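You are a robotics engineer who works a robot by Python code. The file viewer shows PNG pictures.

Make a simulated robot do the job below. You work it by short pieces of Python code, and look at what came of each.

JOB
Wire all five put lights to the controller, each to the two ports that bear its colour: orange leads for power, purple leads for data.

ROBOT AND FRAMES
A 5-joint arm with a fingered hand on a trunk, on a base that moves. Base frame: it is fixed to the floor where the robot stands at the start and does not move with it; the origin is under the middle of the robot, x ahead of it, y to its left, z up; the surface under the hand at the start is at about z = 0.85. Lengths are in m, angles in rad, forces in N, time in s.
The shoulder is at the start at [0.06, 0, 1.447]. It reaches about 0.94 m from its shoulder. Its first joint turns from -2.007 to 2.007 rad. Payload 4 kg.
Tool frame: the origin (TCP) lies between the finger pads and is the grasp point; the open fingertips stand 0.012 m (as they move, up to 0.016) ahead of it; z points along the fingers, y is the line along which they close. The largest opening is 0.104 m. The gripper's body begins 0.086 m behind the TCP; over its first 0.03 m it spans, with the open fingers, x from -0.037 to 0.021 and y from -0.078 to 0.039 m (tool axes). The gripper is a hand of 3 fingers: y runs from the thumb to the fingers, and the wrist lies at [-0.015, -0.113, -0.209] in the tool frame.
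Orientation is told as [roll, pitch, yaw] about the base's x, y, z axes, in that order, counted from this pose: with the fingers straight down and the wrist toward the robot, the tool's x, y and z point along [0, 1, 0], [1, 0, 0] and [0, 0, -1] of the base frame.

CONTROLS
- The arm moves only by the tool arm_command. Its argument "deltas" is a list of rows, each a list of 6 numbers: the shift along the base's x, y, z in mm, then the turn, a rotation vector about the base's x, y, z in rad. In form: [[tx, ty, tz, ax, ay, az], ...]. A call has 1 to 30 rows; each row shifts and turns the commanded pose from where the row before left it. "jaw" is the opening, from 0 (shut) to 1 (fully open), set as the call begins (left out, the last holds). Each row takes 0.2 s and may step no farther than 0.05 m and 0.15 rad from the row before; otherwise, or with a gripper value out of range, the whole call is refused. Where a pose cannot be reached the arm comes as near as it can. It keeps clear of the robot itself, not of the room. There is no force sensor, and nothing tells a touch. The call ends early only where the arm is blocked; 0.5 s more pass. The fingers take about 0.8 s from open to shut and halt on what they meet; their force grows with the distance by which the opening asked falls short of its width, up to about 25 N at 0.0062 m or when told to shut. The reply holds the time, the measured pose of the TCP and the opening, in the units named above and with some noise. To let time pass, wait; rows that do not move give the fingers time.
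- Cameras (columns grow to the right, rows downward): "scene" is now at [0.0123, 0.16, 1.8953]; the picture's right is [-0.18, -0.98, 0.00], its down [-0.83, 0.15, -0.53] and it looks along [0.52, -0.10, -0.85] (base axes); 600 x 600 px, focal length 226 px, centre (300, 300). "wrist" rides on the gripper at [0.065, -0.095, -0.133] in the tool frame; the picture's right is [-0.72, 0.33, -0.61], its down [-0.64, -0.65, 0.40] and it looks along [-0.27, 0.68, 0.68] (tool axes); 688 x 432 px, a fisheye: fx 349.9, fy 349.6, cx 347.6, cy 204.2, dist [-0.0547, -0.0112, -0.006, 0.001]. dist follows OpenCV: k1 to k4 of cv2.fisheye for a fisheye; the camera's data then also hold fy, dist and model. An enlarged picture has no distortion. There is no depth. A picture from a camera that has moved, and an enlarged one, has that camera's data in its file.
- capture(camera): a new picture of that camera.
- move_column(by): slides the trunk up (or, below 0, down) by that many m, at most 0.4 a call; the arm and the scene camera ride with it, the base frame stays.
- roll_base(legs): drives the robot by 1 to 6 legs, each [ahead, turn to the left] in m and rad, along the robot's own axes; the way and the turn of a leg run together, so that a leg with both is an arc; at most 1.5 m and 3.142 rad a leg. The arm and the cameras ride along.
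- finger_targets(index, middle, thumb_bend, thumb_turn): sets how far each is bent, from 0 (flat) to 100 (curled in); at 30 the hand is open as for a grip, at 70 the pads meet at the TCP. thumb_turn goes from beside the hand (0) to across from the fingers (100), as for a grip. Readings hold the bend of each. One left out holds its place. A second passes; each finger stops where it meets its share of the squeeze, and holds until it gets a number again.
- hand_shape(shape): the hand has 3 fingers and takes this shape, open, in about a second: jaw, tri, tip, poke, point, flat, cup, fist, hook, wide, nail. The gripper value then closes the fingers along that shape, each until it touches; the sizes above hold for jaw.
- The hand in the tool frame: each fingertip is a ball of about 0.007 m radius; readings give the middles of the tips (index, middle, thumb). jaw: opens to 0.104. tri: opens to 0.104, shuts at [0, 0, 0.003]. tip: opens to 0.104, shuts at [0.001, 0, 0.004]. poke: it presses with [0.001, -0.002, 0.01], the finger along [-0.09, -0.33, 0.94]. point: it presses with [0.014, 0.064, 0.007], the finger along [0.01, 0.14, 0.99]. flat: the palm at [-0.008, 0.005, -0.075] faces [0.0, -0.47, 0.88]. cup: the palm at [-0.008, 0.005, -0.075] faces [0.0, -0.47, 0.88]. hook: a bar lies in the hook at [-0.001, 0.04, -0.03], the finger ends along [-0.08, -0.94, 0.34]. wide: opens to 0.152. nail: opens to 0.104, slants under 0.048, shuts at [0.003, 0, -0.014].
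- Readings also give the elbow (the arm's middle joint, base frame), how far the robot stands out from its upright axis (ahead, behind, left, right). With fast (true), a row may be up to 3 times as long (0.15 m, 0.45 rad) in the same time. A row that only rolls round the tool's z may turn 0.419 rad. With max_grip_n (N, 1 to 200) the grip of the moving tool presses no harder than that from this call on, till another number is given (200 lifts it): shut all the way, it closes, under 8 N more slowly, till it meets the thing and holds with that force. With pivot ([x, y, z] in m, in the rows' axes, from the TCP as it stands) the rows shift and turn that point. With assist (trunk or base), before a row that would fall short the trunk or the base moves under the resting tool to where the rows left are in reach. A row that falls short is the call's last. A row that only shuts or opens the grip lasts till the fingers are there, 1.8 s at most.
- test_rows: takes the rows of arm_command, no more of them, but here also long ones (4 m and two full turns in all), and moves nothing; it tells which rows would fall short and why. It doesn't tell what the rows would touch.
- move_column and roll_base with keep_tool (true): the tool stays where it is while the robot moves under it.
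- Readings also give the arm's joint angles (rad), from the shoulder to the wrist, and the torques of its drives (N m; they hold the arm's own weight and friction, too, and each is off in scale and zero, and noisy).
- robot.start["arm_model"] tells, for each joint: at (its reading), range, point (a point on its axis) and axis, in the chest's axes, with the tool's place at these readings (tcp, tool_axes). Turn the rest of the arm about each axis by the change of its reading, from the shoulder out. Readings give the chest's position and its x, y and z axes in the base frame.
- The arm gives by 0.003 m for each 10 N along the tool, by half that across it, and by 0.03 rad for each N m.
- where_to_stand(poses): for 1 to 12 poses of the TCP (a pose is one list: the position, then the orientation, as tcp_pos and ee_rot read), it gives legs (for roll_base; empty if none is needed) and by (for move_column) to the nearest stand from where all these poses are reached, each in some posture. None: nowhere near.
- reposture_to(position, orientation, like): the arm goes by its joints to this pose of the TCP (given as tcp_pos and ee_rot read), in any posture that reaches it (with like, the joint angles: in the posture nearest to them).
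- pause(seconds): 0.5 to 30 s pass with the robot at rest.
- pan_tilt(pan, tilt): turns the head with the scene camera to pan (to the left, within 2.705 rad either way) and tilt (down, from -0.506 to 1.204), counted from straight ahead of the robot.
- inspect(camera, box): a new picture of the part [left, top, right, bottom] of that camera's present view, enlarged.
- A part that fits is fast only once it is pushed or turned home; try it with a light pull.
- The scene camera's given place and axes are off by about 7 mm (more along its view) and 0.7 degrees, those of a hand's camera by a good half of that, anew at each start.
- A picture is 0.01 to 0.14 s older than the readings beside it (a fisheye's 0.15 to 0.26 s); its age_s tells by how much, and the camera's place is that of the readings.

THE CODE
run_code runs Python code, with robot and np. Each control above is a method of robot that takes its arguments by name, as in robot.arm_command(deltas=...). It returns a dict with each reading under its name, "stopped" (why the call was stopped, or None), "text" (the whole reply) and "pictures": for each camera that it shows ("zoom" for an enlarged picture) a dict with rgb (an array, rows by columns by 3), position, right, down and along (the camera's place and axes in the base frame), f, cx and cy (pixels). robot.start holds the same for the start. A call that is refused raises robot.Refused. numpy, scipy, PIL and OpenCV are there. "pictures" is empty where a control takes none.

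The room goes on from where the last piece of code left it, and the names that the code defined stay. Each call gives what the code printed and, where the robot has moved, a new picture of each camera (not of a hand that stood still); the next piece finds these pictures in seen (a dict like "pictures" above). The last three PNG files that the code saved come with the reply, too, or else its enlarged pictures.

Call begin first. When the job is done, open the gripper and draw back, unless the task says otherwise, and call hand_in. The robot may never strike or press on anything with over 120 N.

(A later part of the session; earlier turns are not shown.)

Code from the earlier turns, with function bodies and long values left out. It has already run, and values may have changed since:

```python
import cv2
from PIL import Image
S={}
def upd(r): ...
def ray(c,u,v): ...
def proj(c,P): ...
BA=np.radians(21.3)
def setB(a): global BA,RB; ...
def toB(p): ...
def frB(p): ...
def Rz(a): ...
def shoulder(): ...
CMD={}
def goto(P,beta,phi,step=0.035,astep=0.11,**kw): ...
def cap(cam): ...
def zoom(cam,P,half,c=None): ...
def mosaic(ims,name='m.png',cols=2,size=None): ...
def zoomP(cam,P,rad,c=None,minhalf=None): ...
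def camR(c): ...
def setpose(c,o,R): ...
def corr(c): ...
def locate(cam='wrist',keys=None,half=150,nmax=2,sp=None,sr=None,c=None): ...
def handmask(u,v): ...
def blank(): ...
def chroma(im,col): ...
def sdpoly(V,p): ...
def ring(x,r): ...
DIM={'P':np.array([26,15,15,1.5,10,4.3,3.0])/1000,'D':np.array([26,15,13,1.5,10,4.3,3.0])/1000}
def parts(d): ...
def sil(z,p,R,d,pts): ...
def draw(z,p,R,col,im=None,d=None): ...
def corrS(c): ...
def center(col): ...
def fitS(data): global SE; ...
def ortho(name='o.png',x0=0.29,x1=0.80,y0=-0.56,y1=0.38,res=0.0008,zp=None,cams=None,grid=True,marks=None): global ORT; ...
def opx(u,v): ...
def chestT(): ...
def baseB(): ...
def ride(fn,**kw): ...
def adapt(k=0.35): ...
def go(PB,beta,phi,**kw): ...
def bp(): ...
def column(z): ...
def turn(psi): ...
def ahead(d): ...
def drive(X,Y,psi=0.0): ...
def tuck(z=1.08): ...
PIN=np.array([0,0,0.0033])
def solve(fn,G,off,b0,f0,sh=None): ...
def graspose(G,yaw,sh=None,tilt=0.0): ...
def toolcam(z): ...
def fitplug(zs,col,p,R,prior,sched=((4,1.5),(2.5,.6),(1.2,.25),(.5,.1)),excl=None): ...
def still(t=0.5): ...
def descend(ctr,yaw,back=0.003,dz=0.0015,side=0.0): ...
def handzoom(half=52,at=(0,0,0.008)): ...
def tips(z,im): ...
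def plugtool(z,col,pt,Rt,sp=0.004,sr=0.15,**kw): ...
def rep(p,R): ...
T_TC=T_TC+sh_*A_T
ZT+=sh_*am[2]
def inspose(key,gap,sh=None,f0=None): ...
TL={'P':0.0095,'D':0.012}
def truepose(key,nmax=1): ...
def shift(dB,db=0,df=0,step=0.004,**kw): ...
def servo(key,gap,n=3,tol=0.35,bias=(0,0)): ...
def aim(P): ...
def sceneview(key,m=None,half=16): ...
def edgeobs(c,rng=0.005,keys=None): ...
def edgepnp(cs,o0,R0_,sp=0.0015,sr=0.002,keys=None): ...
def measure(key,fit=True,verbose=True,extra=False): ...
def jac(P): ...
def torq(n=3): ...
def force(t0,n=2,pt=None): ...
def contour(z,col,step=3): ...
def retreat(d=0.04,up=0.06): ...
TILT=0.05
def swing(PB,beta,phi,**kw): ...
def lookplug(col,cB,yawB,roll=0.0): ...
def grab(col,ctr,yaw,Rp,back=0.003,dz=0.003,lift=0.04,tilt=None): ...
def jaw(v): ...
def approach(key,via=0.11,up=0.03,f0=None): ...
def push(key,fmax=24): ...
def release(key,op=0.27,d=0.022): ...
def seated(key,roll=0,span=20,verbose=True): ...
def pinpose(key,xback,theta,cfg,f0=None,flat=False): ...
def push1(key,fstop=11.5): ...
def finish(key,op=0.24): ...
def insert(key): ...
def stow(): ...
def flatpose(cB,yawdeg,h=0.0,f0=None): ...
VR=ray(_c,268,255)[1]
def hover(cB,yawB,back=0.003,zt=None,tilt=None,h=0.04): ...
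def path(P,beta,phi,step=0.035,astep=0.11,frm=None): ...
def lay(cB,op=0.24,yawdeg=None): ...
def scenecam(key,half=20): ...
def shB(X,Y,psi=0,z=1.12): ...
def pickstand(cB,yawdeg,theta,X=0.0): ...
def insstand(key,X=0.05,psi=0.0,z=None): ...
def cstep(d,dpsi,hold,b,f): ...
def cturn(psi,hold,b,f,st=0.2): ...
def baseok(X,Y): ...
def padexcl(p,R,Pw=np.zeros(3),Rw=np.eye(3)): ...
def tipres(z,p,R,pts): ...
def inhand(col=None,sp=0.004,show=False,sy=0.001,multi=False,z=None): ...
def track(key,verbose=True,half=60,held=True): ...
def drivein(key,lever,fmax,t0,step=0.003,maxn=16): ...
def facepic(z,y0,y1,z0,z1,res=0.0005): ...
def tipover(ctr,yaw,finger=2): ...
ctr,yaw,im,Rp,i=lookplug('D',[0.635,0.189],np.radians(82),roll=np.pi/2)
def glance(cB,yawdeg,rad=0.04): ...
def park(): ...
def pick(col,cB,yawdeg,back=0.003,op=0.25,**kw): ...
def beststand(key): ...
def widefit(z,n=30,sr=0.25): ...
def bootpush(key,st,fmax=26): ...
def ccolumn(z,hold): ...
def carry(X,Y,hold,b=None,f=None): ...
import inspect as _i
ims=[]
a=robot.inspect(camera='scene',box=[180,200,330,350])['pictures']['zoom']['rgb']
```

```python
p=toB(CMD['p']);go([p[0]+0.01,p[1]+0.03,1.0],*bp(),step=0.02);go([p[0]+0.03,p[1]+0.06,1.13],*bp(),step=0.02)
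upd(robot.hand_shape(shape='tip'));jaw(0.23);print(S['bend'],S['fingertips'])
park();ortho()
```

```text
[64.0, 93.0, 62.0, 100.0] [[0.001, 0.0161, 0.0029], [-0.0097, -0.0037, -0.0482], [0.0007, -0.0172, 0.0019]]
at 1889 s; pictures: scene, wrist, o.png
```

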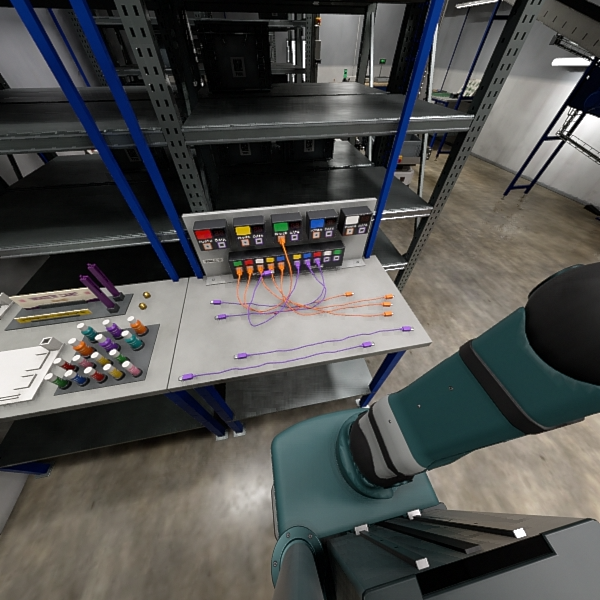

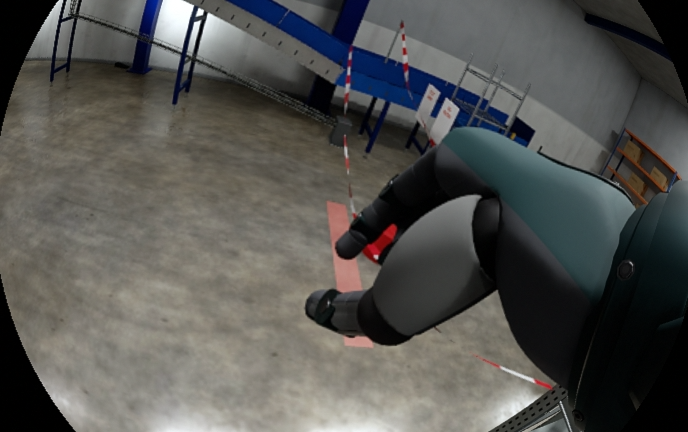

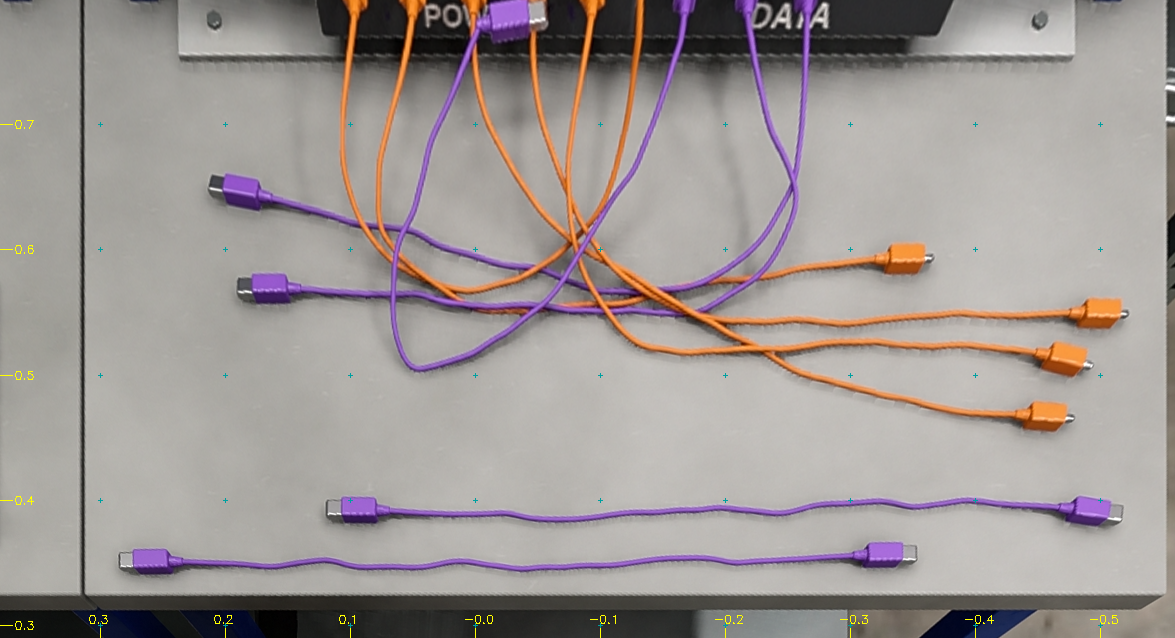

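```python
a=robot.inspect(camera='scene',box=[228,225,338,335])['pictures']['zoom'];Image.fromarray(a['rgb']).save('a.png')
z=robot.inspect(camera='scene',box=[248,252,288,292])['pictures']['zoom'];Image.fromarray(z['rgb']).save('b.png')
ZS=corrS(z);print(baseB())
print(DIM,TL,PIN,TILT,T_TC,VR)
```

```text
[-0.0089 -0.1833  0.0048]
{'P': array([0.0279, 0.0153, 0.0137, 0.002 , 0.01  , 0.0044, 0.0029]), 'D': array([0.0279, 0.0152, 0.0138, 0.002 , 0.01  , 0.0044, 0.0029])} {'P': 0.0095, 'D': 0.012} [0.     0.     0.0033] 0.05 [ 0.0667 -0.0961 -0.1353] [-0.1905  0.4907  0.8503]
at 1889 s; pictures: a.png, b.png
```

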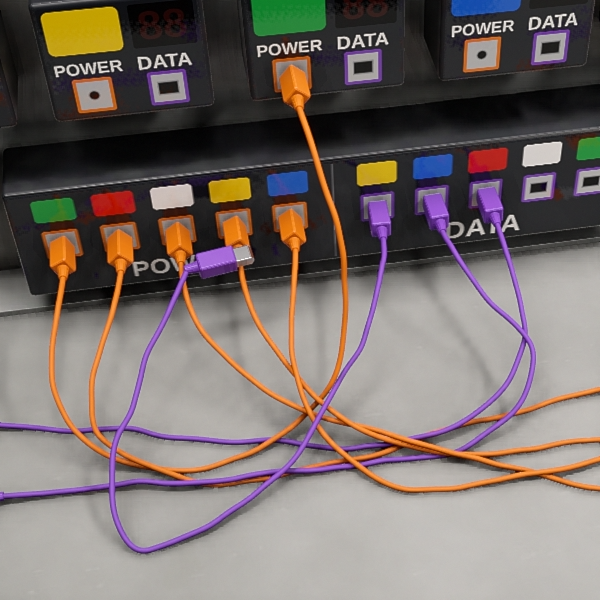

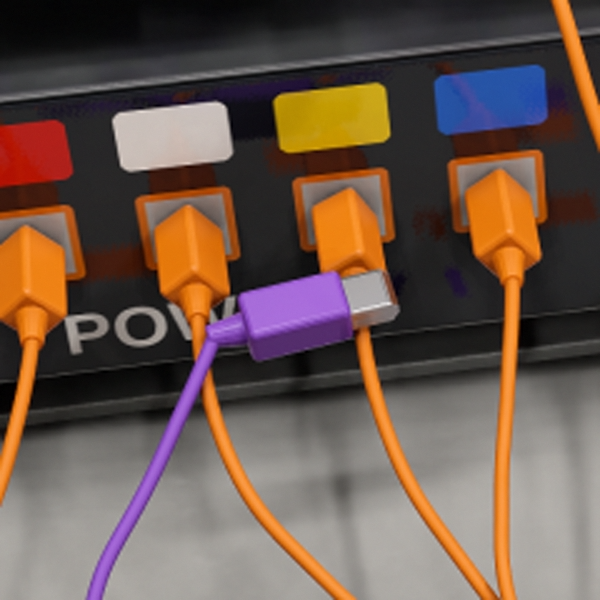

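```python
ZSAFE=1.125
def rise(z=ZSAFE):
    p=toB(CMD['p'])
    if p[2]<z-0.01:go([min(p[0],0.62),p[1],z],*bp(),step=0.025)
def stow():
    rise();b,f=bp();p=toB(CMD['p']);sh=toB(shoulder());z=max(ZSAFE,min(p[2],1.15)) if sh[1]<0.25 else 1.19
    if sh[1]>=0.25:rise(1.19)
    a=baseB()[2];swing([sh[0]+0.48*np.cos(a),sh[1]+0.48*np.sin(a),z],0.5,float(np.clip(f,-0.5,0.5)))
def park():
    rise();b,f=bp();p=toB(CMD['p']);sh=toB(shoulder());z=max(p[2],ZSAFE)
    go([min(p[0],0.6),p[1],z],b,f)
    a=baseB()[2]-1.5;swing([sh[0]+0.6*np.cos(a),sh[1]+0.6*np.sin(a),z],0.55,float(np.clip(f,-0.5,0.5)));aim(frB([0.55,-0.12,0.87]));still()
_hover0=hover
def hover(cB,yawB,back=0.003,zt=None,tilt=None,h=0.04):
    return _hover0(cB,yawB,back,ZSAFE if zt is None else zt,tilt,h)
ZA=corrS(a)
# ray of a cable point in the scene zoom, at several heights
for uv in [(185,280),(160,325),(143,370),(130,415),(112,470),(115,520),(143,550)]:
    o,d=ray(ZA,*uv);print(uv,[toB(o+d*(z-o[2])/d[2]).round(3) for z in (0.853,0.89,0.93)])
G=frB([0.62,0.045,0.89]);g=graspose(G,np.radians(-18)+BA,tilt=0.05);print(g['theta'],g['cfg'],g['q'],g['b'],g['f'],toB(g['P']+g['R']@T_TC),toB(g['P']+g['R']@[-0.015,-0.113,-0.209]))
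```

```text
(185, 280) [array([0.771, 0.   , 0.853]), array([ 0.73 , -0.001,  0.89 ]), array([ 0.685, -0.003,  0.93 ])]
(160, 325) [array([0.723, 0.023, 0.853]), array([0.684, 0.021, 0.89 ]), array([0.642, 0.018, 0.93 ])]
(143, 370) [array([0.676, 0.039, 0.853]), array([0.64 , 0.036, 0.89 ]), array([0.6  , 0.032, 0.93 ])]
(130, 415) [array([0.632, 0.051, 0.853]), array([0.598, 0.047, 0.89 ]), array([0.561, 0.042, 0.93 ])]
(112, 470) [array([0.582, 0.066, 0.853]), array([0.551, 0.061, 0.89 ]), array([0.517, 0.055, 0.93 ])]
(115, 520) [array([0.537, 0.065, 0.853]), array([0.509, 0.06 , 0.89 ]), array([0.478, 0.055, 0.93 ])]
(143, 550) [array([0.509, 0.048, 0.853]), array([0.482, 0.044, 0.89 ]), array([0.452, 0.039, 0.93 ])]
51.95191437179016 -1 [-0.423   0.595   0.      2.0467  0.     -0.5221 -1.1729] 0.5488155459713198 -1.172947479601402 [0.4479 0.0017 0.9277] [ 0.4371 -0.0067  1.0381]
at 1889 s; pictures: none, as the robot has not moved
```

```python
swing([0.54,0.22,ZSAFE],0.55,-1.17);go([0.54,0.22,1.0],0.55,-1.17,step=0.025);still()
c=corr(cap('wrist'));ZB_=zoomP('wrist',frB([0.62,0.03,0.89]),0.13,c);print(toB(c['position']),toB(ZA['position']))
im=ZB_['rgb'].copy()
for uv in [(220,262),(185,280),(160,325),(143,370),(130,415),(112,470),(115,520),(143,550)]:
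    o,d=ray(ZA,*uv);P=np.array([o+d*(z-o[2])/d[2] for z in np.arange(0.85,0.951,0.02)]);w=proj(ZB_,P)
    cv2.polylines(im,[w.astype(np.int32)],False,(0,255,0),1)
    for q in w:cv2.circle(im,tuple(int(x) for x in q),2,(255,255,0),-1)
Image.fromarray(im).save('a.png');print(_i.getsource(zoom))
```

```text
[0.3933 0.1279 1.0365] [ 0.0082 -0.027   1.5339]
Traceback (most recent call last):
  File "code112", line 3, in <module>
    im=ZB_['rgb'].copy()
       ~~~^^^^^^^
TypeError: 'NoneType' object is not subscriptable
at 1900 s; pictures: scene, wrist
```

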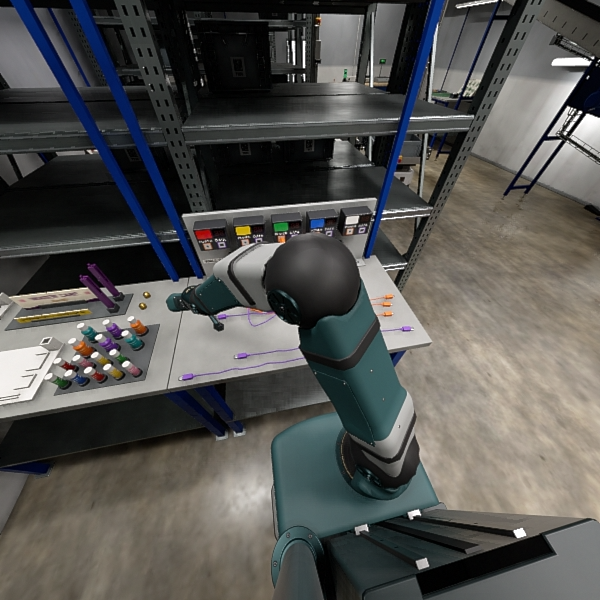

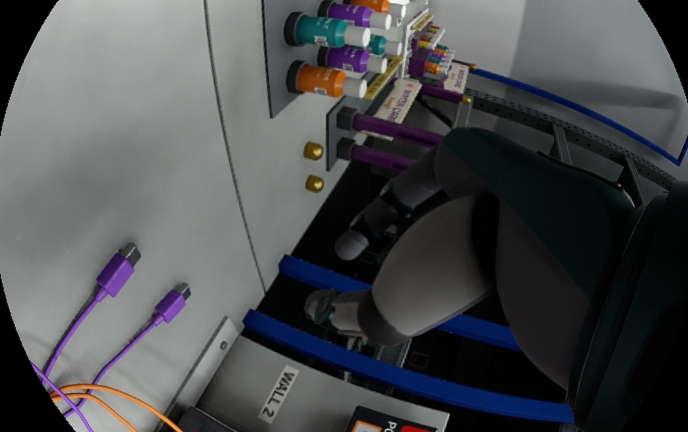

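```python
go([0.50,0.1,1.0],0.55,-1.17,step=0.03);go([0.50,-0.06,1.0],0.5,-1.17,step=0.03);still()
def sideview(ZA,uvs,P,rad):
    c=corr(cap('wrist'));Z=zoomP('wrist',frB(P),rad,c);print(toB(c['position']),toB(ZA['position']))
    im=Z['rgb'].copy()
    for uv in uvs:
        o,d=ray(ZA,*uv);P=np.array([o+d*(z-o[2])/d[2] for z in np.arange(0.85,0.951,0.02)]);w=proj(Z,P)
        cv2.polylines(im,[w.astype(np.int32)],False,(0,255,0),1)
        for q in w:cv2.circle(im,tuple(int(x) for x in q),2,(255,255,0),-1)
    Image.fromarray(im).save('a.png');return Z
UV=[(220,262),(185,280),(160,325),(143,370),(130,415),(112,470),(115,520),(143,550)]
ZB_=sideview(ZA,UV,[0.62,0.03,0.89],0.13)
```

```text
[ 0.3246 -0.0871  1.0254] [ 0.0082 -0.027   1.5339]
at 1904 s; pictures: scene, wrist, a.png
```

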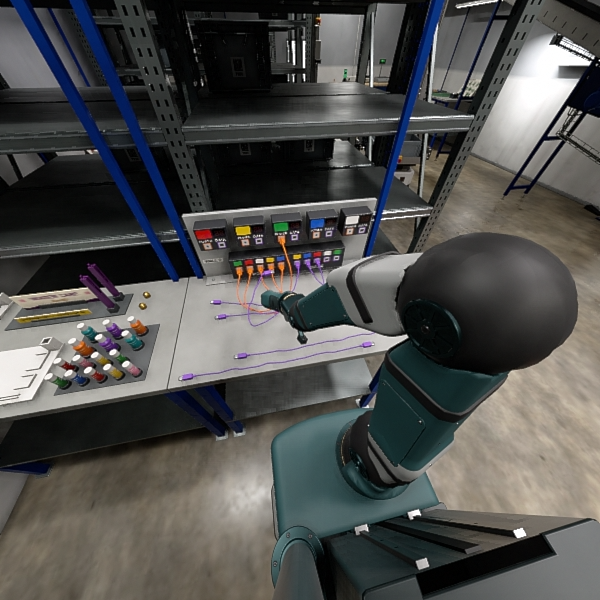

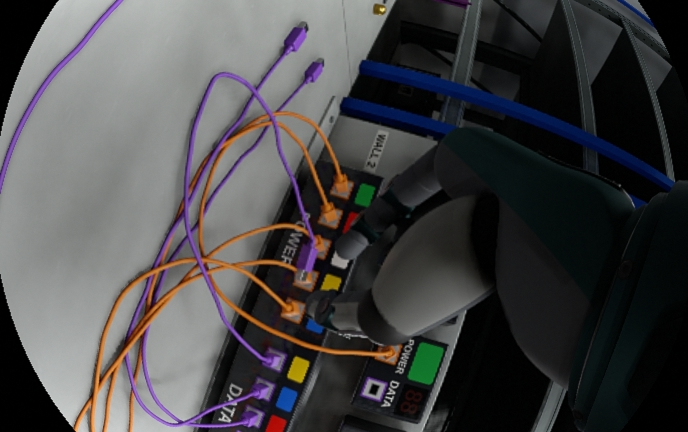

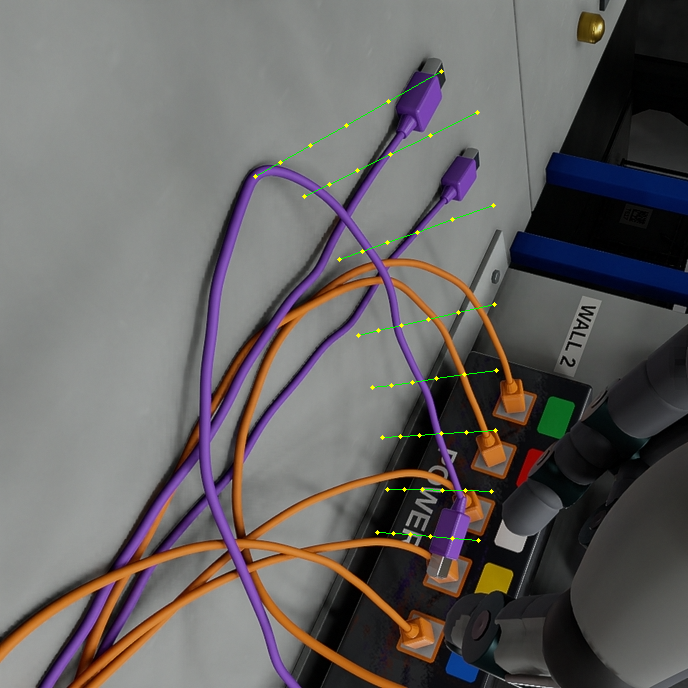

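```python
Gc=frB([0.638,0.034,0.8975]);yawc=np.radians(-23)+BA
g=graspose(Gc,yawc,tilt=0.0);print(g['theta'],g['q'],g['b'],g['f'],toB(g['P']+g['R']@T_TC))
jaw(0.2)
go([0.52,0.02,0.99],g['b'],g['f'],step=0.025)
goto(g['P']-0.045*g['R'][:,2]+[0,0,0.01],g['b'],g['f'],step=0.02);still()
ZB_=sideview(ZA,UV[:6],[0.638,0.034,0.8975],0.07)
im=np.array(Image.open('a.png'));
for P_,cl in((Gc,(255,0,0)),(CMD['p']+CMD['R']@PIN,(0,255,255))):cv2.drawMarker(im,tuple(int(x) for x in proj(ZB_,P_)[0]),cl,0,14)
Image.fromarray(im).save('a.png')
```

```text
47.53452429633806 [-0.3898  0.5931  0.      1.9856  0.     -0.4385 -1.0673] 0.5694769579830719 -1.0673376112298143 [0.4649 0.0031 0.9419]
[0.4358 0.0093 0.9812] [ 0.0082 -0.027   1.5339]
at 1908 s; pictures: scene, wrist, a.png
```

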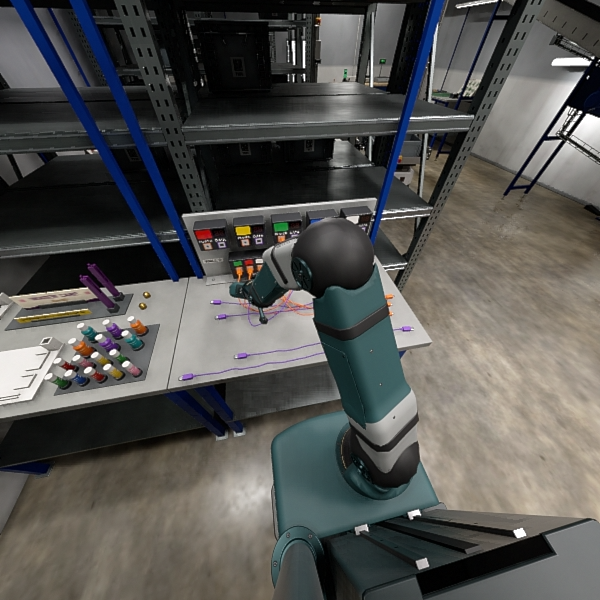

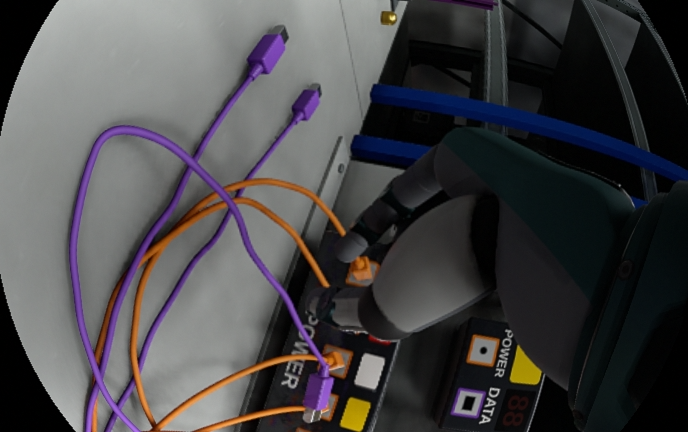

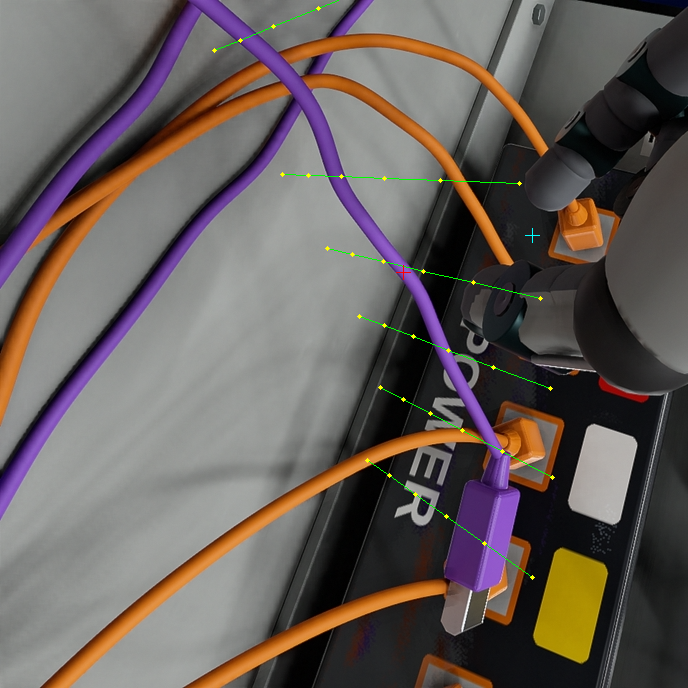

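```python
Pg=g['P']+0.002*g['R'][:,2]
goto(Pg-0.02*g['R'][:,2],g['b'],g['f'],step=0.012);goto(Pg,g['b'],g['f'],step=0.006);still();ims=[handzoom()['rgb']]
jaw(0.0);still();print(S['gripper_width'],S['fingertips']);ims.append(handzoom()['rgb'])
shift([-0.008,0.004,0.02]);still();ims.append(handzoom()['rgb']);print(S['gripper_width'])
mosaic(ims,cols=3,size=400)
```

```text
0.0 [[0.0021, 0.0028, 0.004], [-0.0088, -0.004, -0.0508], [-0.0001, -0.0034, 0.0026]]
0.0
at 1915 s; pictures: scene, wrist, m.png
```

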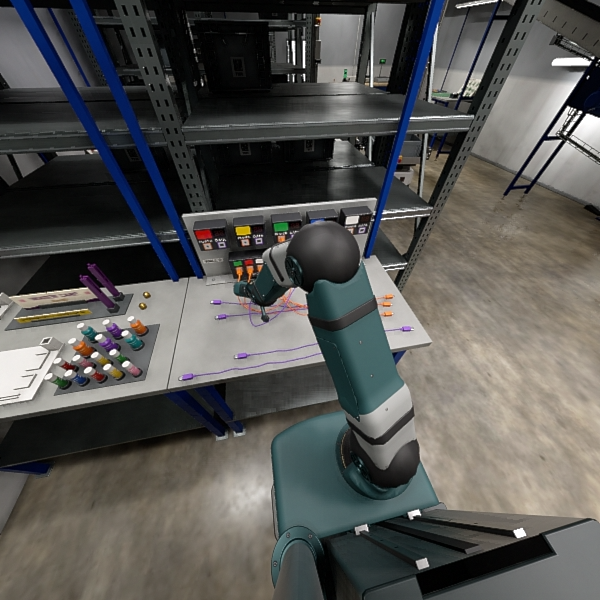

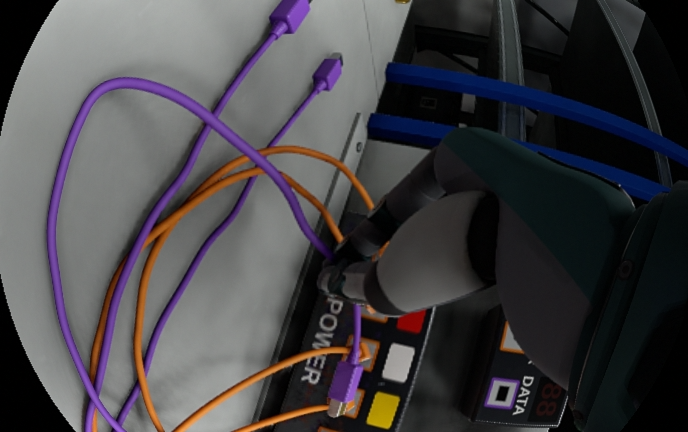

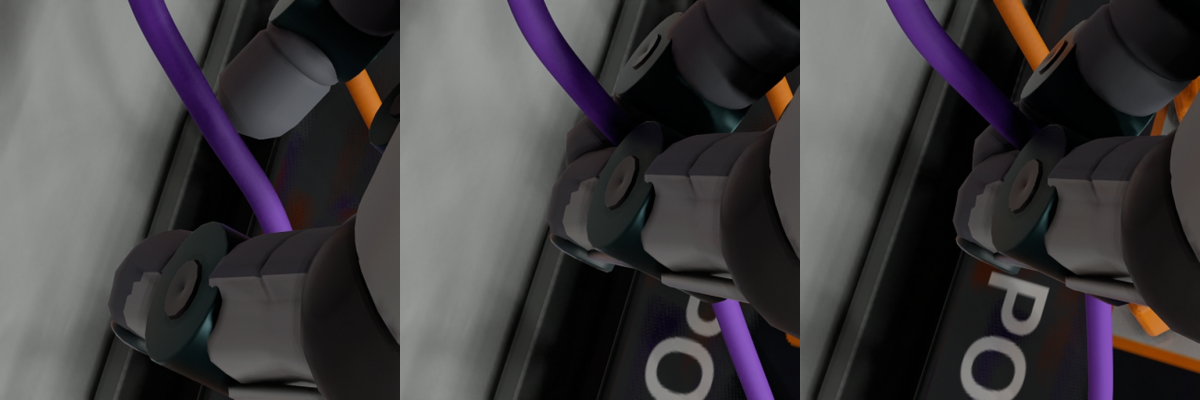

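```python
ims=[]
for k in range(4):
    shift([-0.004,0.0,0.018]);still();ims.append(cap('wrist')['rgb'])
print(toB(CMD['p']))
Image.fromarray(np.vstack([np.hstack(ims[:2]),np.hstack(ims[-2:])])).save('m.png')
```

```text
[0.6131 0.0383 0.9904]
at 1923 s; pictures: scene, wrist, m.png
```

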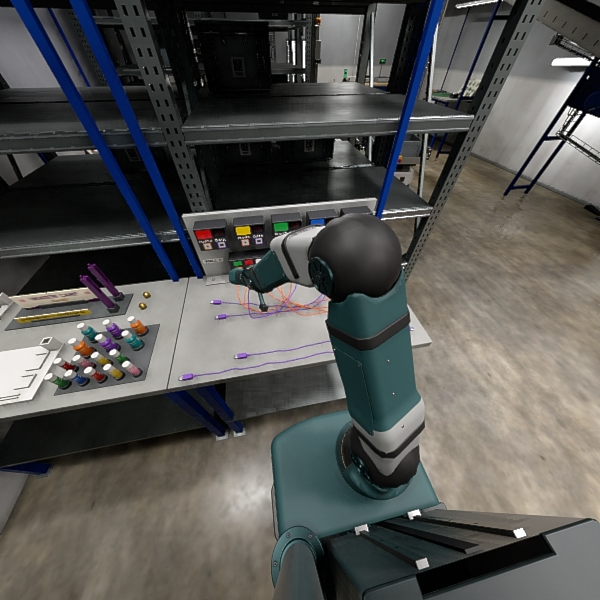

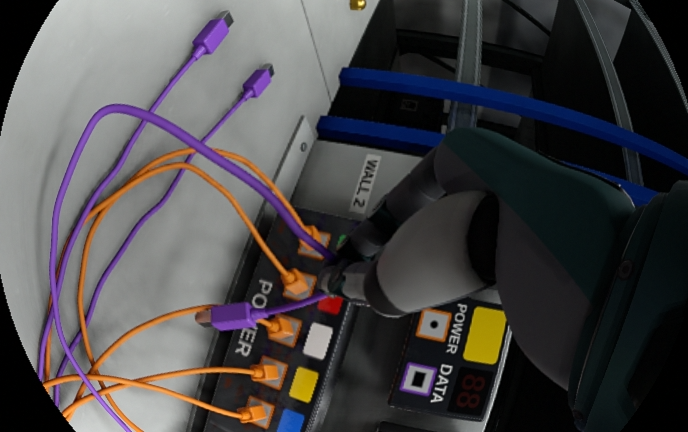

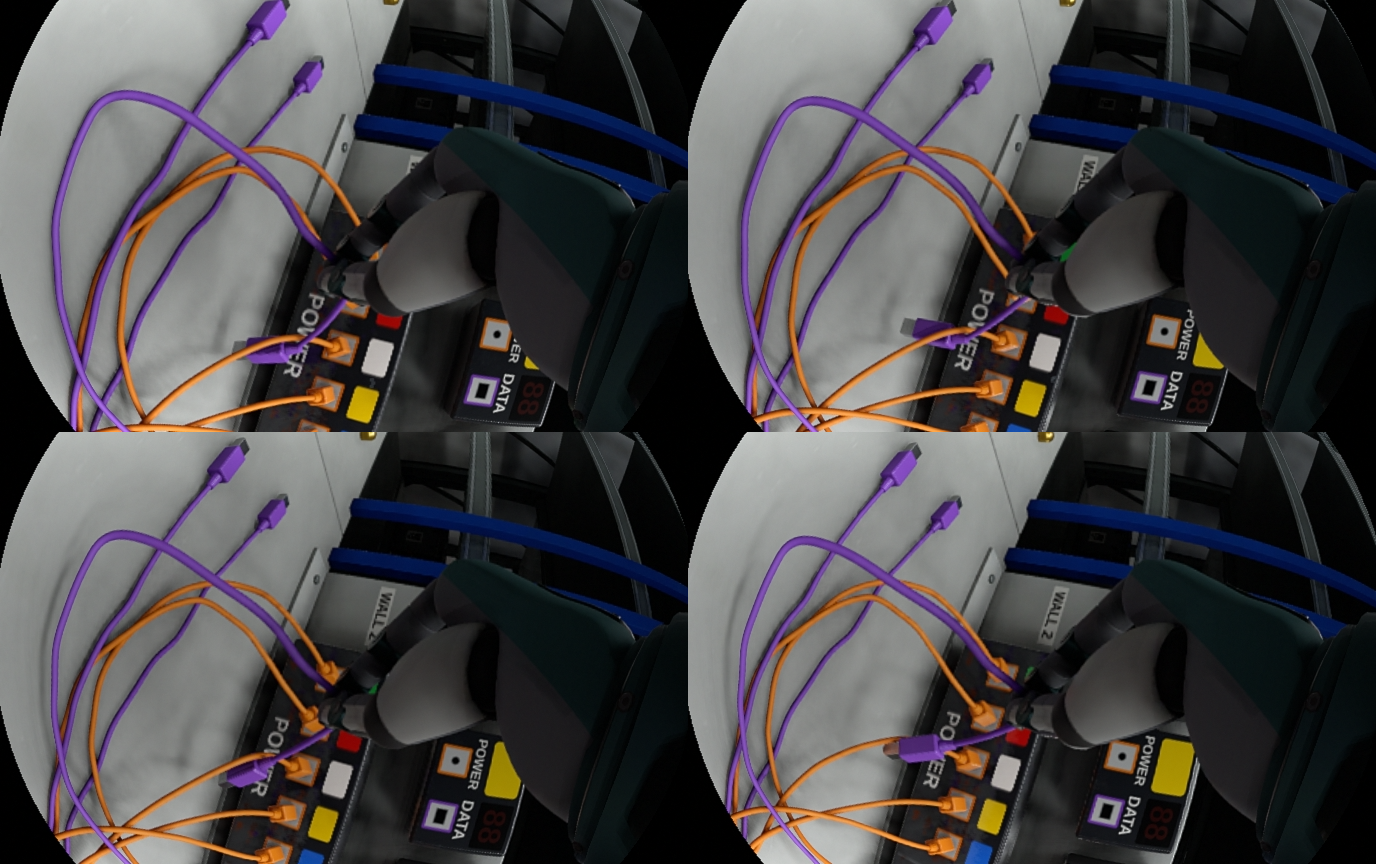

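```python
b,f=bp()
go([0.56,0.05,1.0],b,f,step=0.012);go([0.50,0.12,0.99],b,f,step=0.015);go([0.495,0.205,0.975],b,f-0.25,step=0.015);still()
print(S['joint angles'],toB(CMD['p']+CMD['R']@T_TC))
a=robot.inspect(camera='scene',box=[180,260,300,380])['pictures']['zoom'];Image.fromarray(a['rgb']).save('a.png')
```

```text
[-0.764, 0.358, 0.0, 2.114, 0.0, -0.337, -1.318] [0.3562 0.0992 1.0116]
at 1929 s; pictures: scene, wrist, a.png
```

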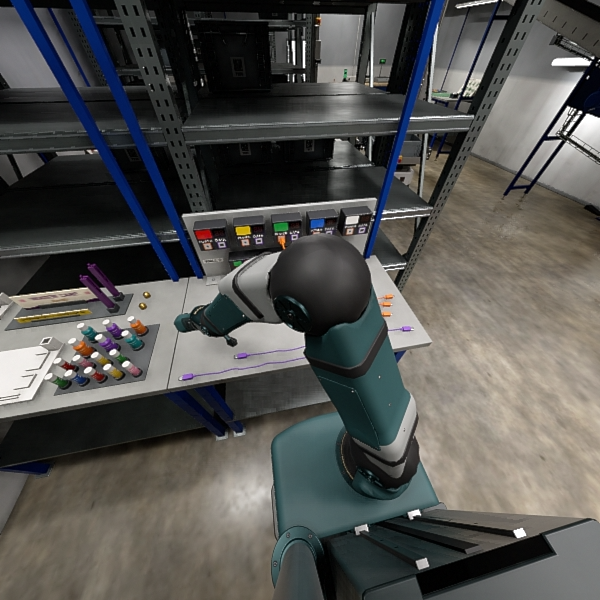

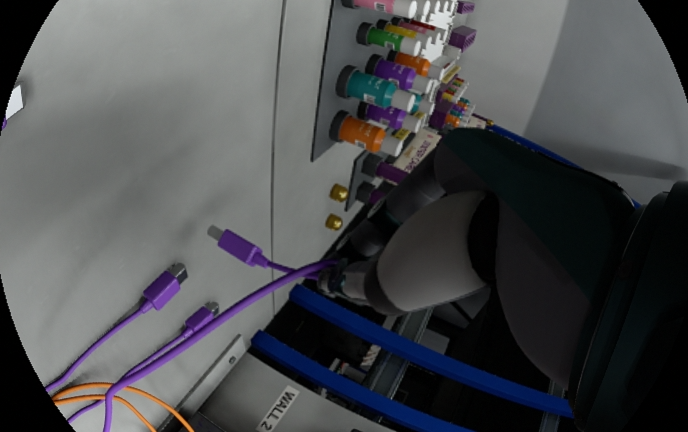

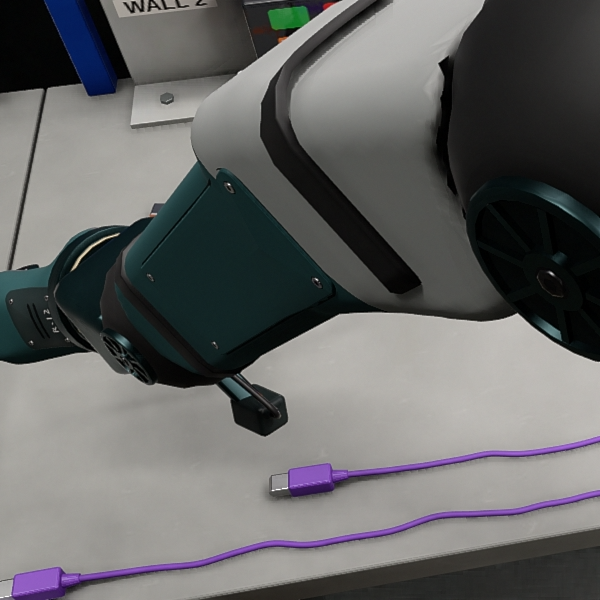

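```python
b,f=bp();ims=[]
for p in ([0.497,0.205,0.945],[0.493,0.19,0.932],[0.485,0.165,0.912],[0.478,0.145,0.89]):
    go(p,b,f,step=0.008);still();ims.append(cap('wrist')['rgb'])
print(toB(CMD['p']+CMD['R']@T_TC))
Image.fromarray(np.vstack([np.hstack(ims[:2]),np.hstack(ims[-2:])])).save('m.png')
```

```text
[0.3324 0.0475 0.9261]
at 1937 s; pictures: scene, wrist, m.png
```

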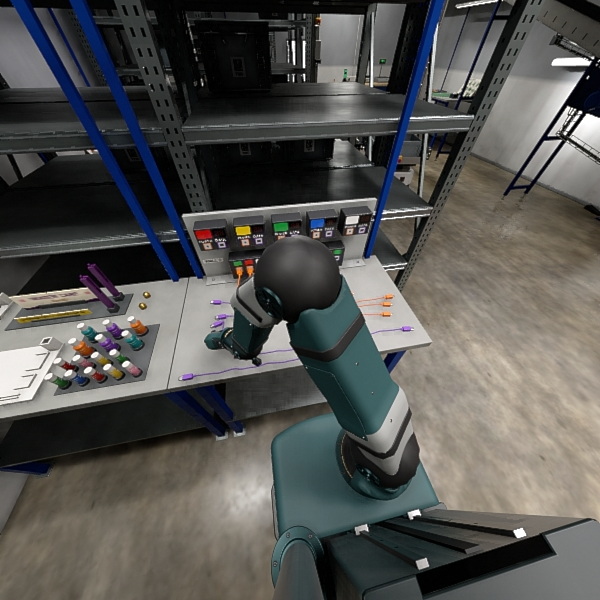

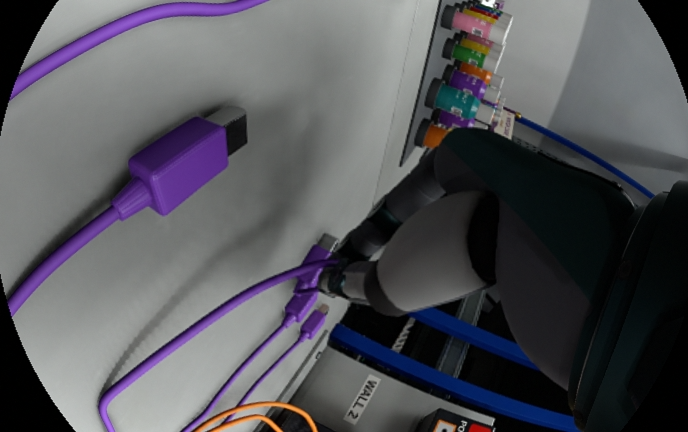

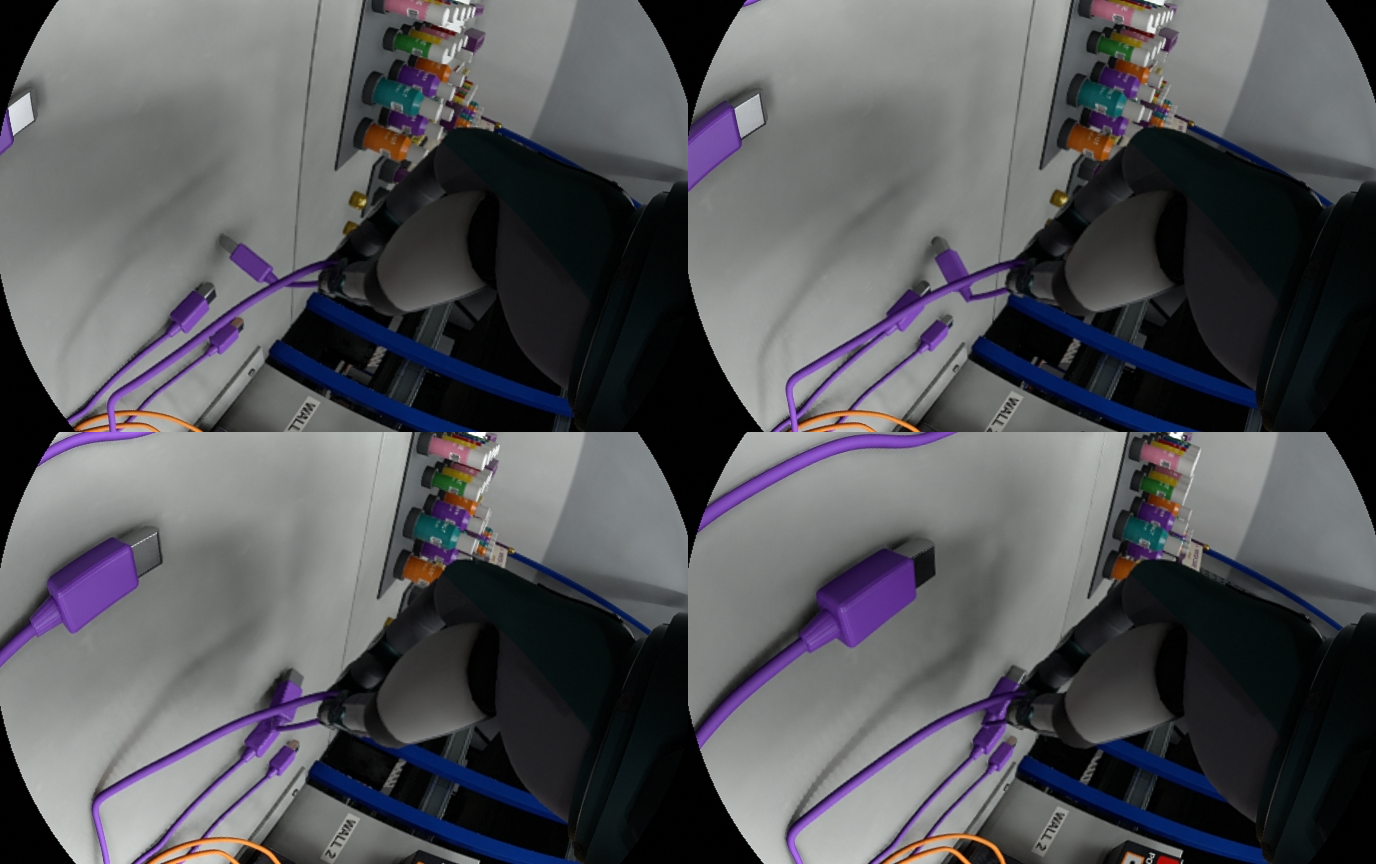

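```python
b,f=bp()
go([0.468,0.125,0.878],b,f,step=0.008);go([0.455,0.105,0.872],b,f,step=0.008);still()
jaw(0.2);still();goto(CMD['p']-0.03*CMD['R'][:,2]+[0,0,0.015],b,f,step=0.01);still();im=cap('wrist')['rgb'];Image.fromarray(im).save('a.png')
p=toB(CMD['p']);go([p[0]+0.04,p[1]+0.02,1.0],b,f,step=0.02);park();ortho()
```

```text
at 1956 s; pictures: scene, wrist, a.png, o.png
```

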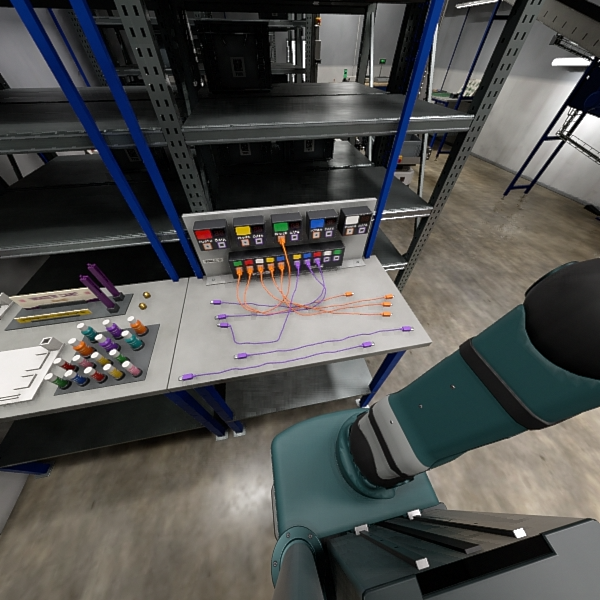

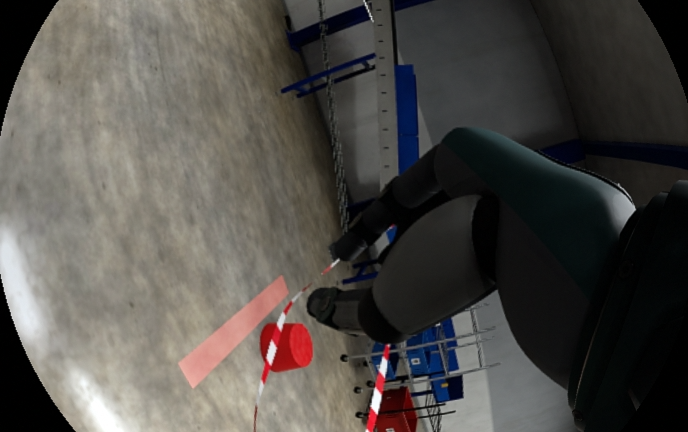

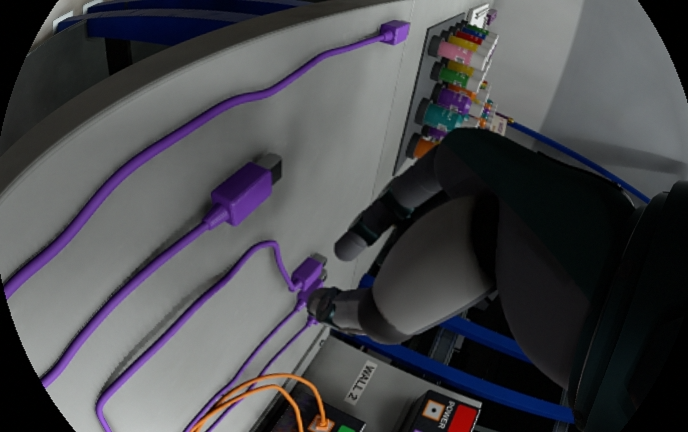

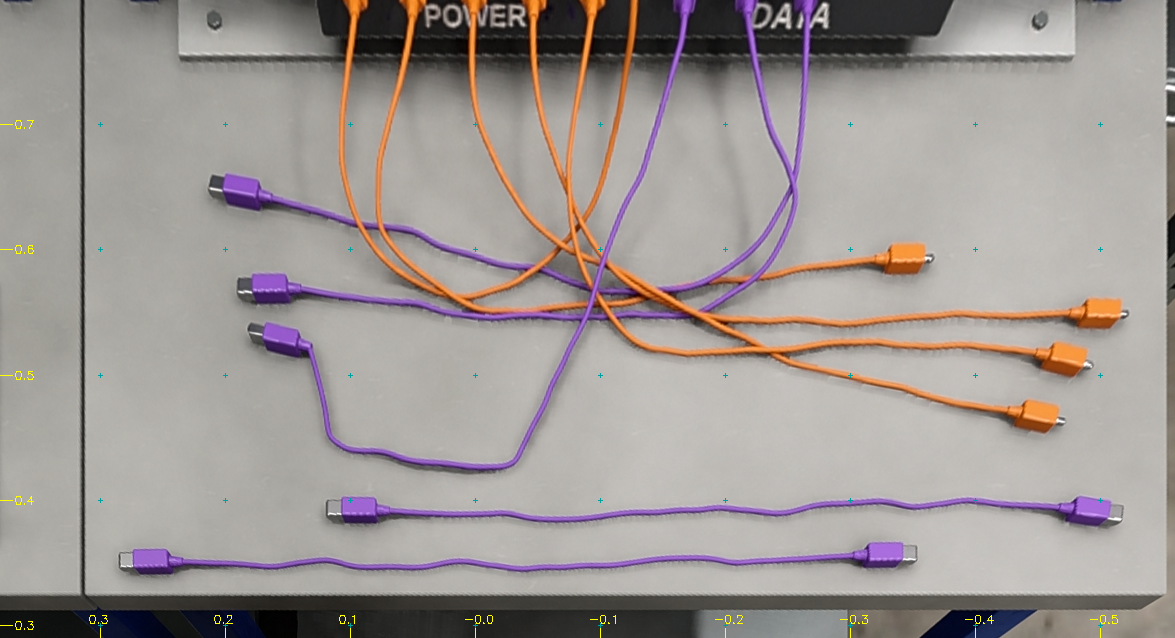

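```python
cB=opx(281,339);print(cB)
for X in (-0.009,):print(pickstand(cB,73,49,X)[0])
jaw(0.23);g=hover(cB,np.radians(73))
r0=lookplug('D',cB,np.radians(73));r1=lookplug('D',cB,np.radians(73),roll=np.pi/2)
mosaic([r0[2],r1[2]],cols=2,size=500)
```

```text
[0.5288 0.1552]
stand -0.009 -0.16 theta 48.6 cfg 1 q [-0.5093  0.6337  0.      2.2052  0.     -0.6763  1.125 ] camz 1.006
-0.15999999999999925
grasp theta 54.1 cfg 1 q [-0.5401  0.6852  0.      2.1869  0.     -0.7796  1.2015] cam z 0.999
plug [0.5266 0.1543 0.8567] yaw 77.6 tilt [ 1.4 -3.7] 197 0.048
plug [0.5254 0.1534 0.8579] yaw 76.3 tilt [-0.6 57.3] 251 0.033
at 1968 s; pictures: scene, wrist, m.png
```

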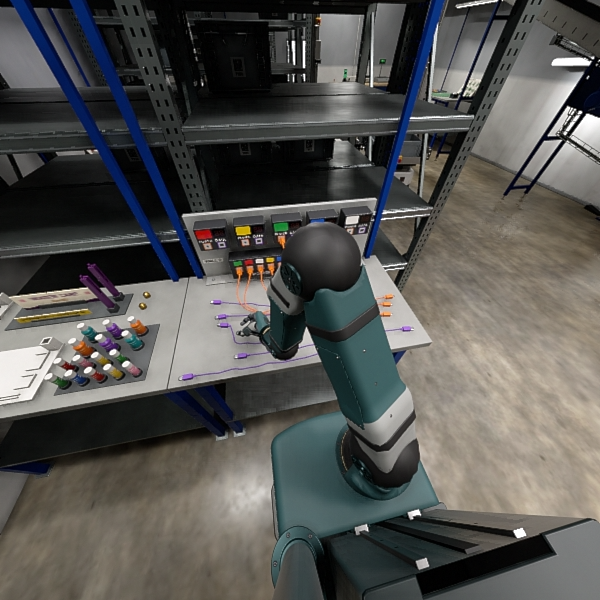

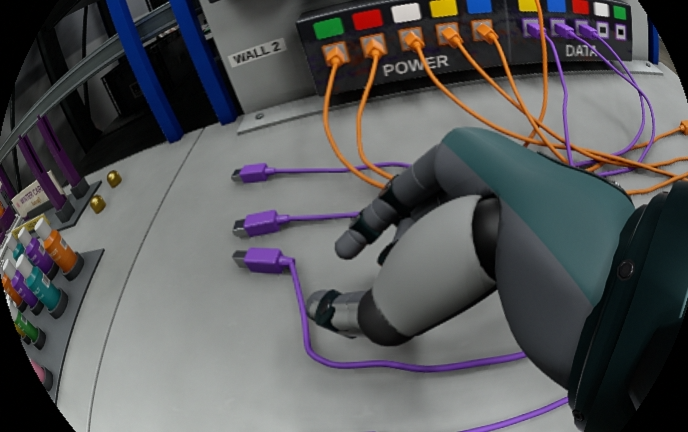

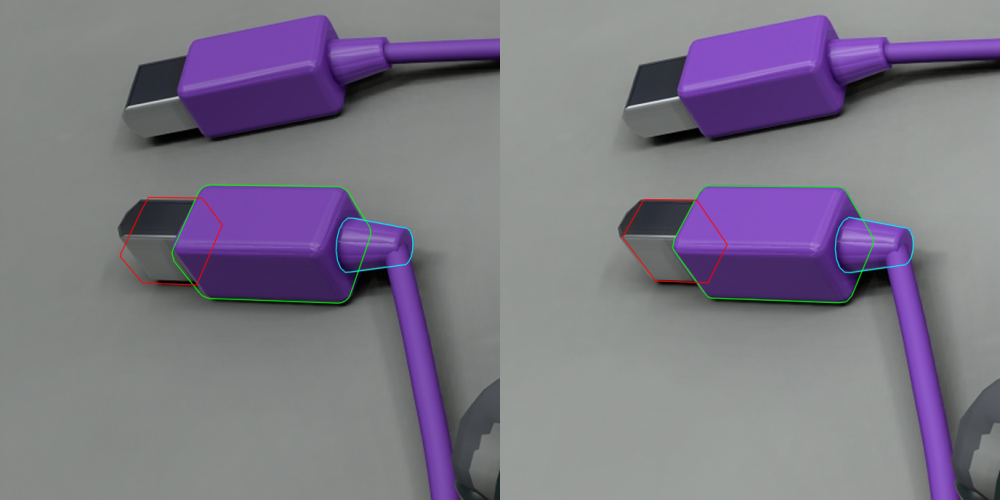

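```python
grab('D',r1[0],r1[1],Rz(r1[1]),0.003,lift=0.025)
b,f=bp();go([0.49,0.22,0.885],b,f,step=0.012);go([0.475,0.275,0.885],b,f-0.2,step=0.012);still()
lay([0.47,0.255]);print(toB(CMD['p']))
```

```text
down to -0.0005 F [-0.4 -0.2  0.3]
expected [10.0889 -0.2771 17.2085]
[ 9.9896 -1.7124 19.6441] n 156 0.05 width 0.0087
held: theta 48.7 skew -1.2 roll -5.7 pinch in plug frame [-18.8894  -0.5023   3.3864]
lay rpy [-0.  -0.  85.7] 0.625255218480696 1.1692379793484686
laid at -0.001
[0.4712 0.2475 0.901 ]
at 1998 s; pictures: scene, wrist, 2937_zoom.png
```

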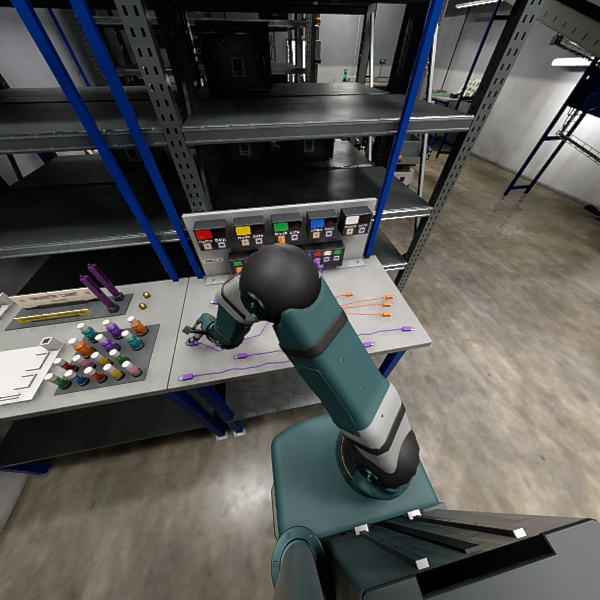

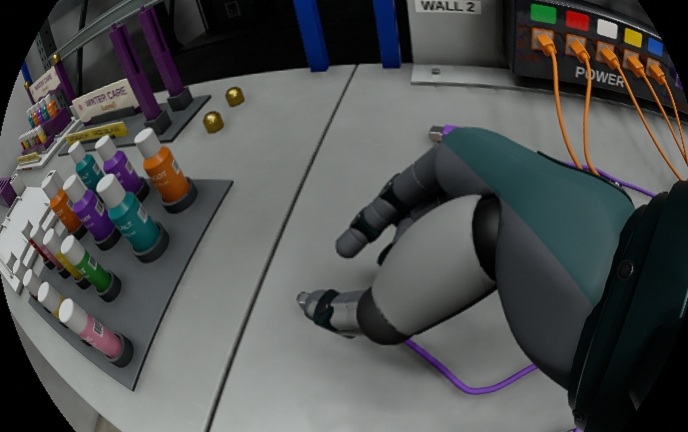

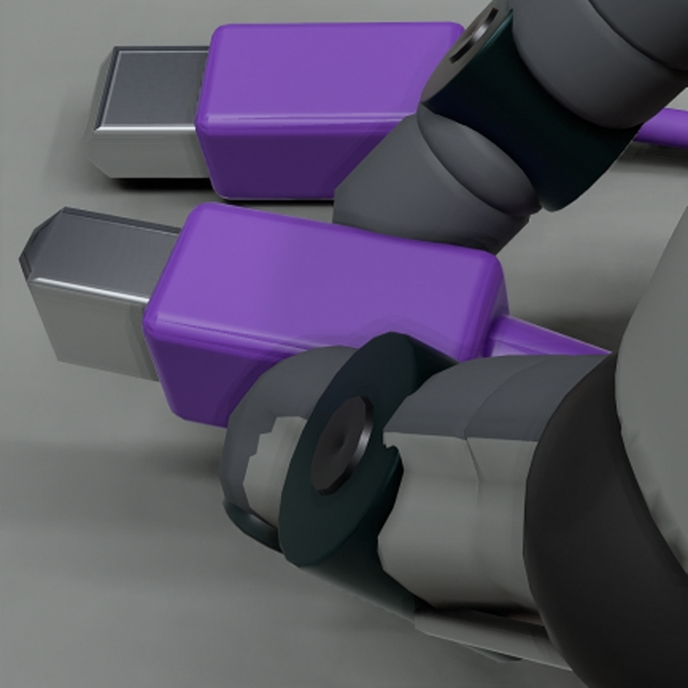

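```python
def look2(cB,yawdeg):
    hover(cB,np.radians(yawdeg))
    r0=lookplug('D',cB,np.radians(yawdeg));r1=lookplug('D',cB,np.radians(yawdeg),roll=np.pi/2)
    return r0,r1
def hoverlow(cB,yawdeg):return _hover0(cB,np.radians(yawdeg),zt=ZT+0.06)
cB=[0.47,0.255];hoverlow(cB,86)
r0=lookplug('D',cB,np.radians(86));r1=lookplug('D',cB,np.radians(86),roll=np.pi/2);ims=[r0[2],r1[2]]
if r1[4]['n']>r0[4]['n']:
    tipover(r1[0],r1[1]);cB=toB(r1[0])[:2]+0.014*np.array([1,0]);jaw(0.23);hoverlow(cB,86)
    r0=lookplug('D',cB,r1[1]-BA);r1=lookplug('D',cB,r1[1]-BA,roll=np.pi/2);ims+=[r0[2],r1[2]]
mosaic(ims,cols=len(ims),size=350)
```

```text
grasp theta 48.5 cfg 1 q [-0.7308  0.681   0.      2.0906  0.     -0.608   1.1239] cam z 1.006
plug [0.4679 0.2542 0.858 ] yaw 85.7 tilt [ 1.5 -5.4] 200 0.042
plug [0.4673 0.2535 0.859 ] yaw 84.7 tilt [-0.2 57.3] 252 0.033
grasp theta 46.6 cfg 1 q [-0.7166  0.6819  0.      2.056   0.     -0.5509  1.0961] cam z 1.008
plug [0.4782 0.2548 0.8572] yaw 96.2 tilt [ 0.7 -2.8] 213 0.038
plug [0.4769 0.2538 0.8592] yaw 96.0 tilt [ 0.3 57.3] 266 0.027
at 2014 s; pictures: scene, wrist, m.png
```

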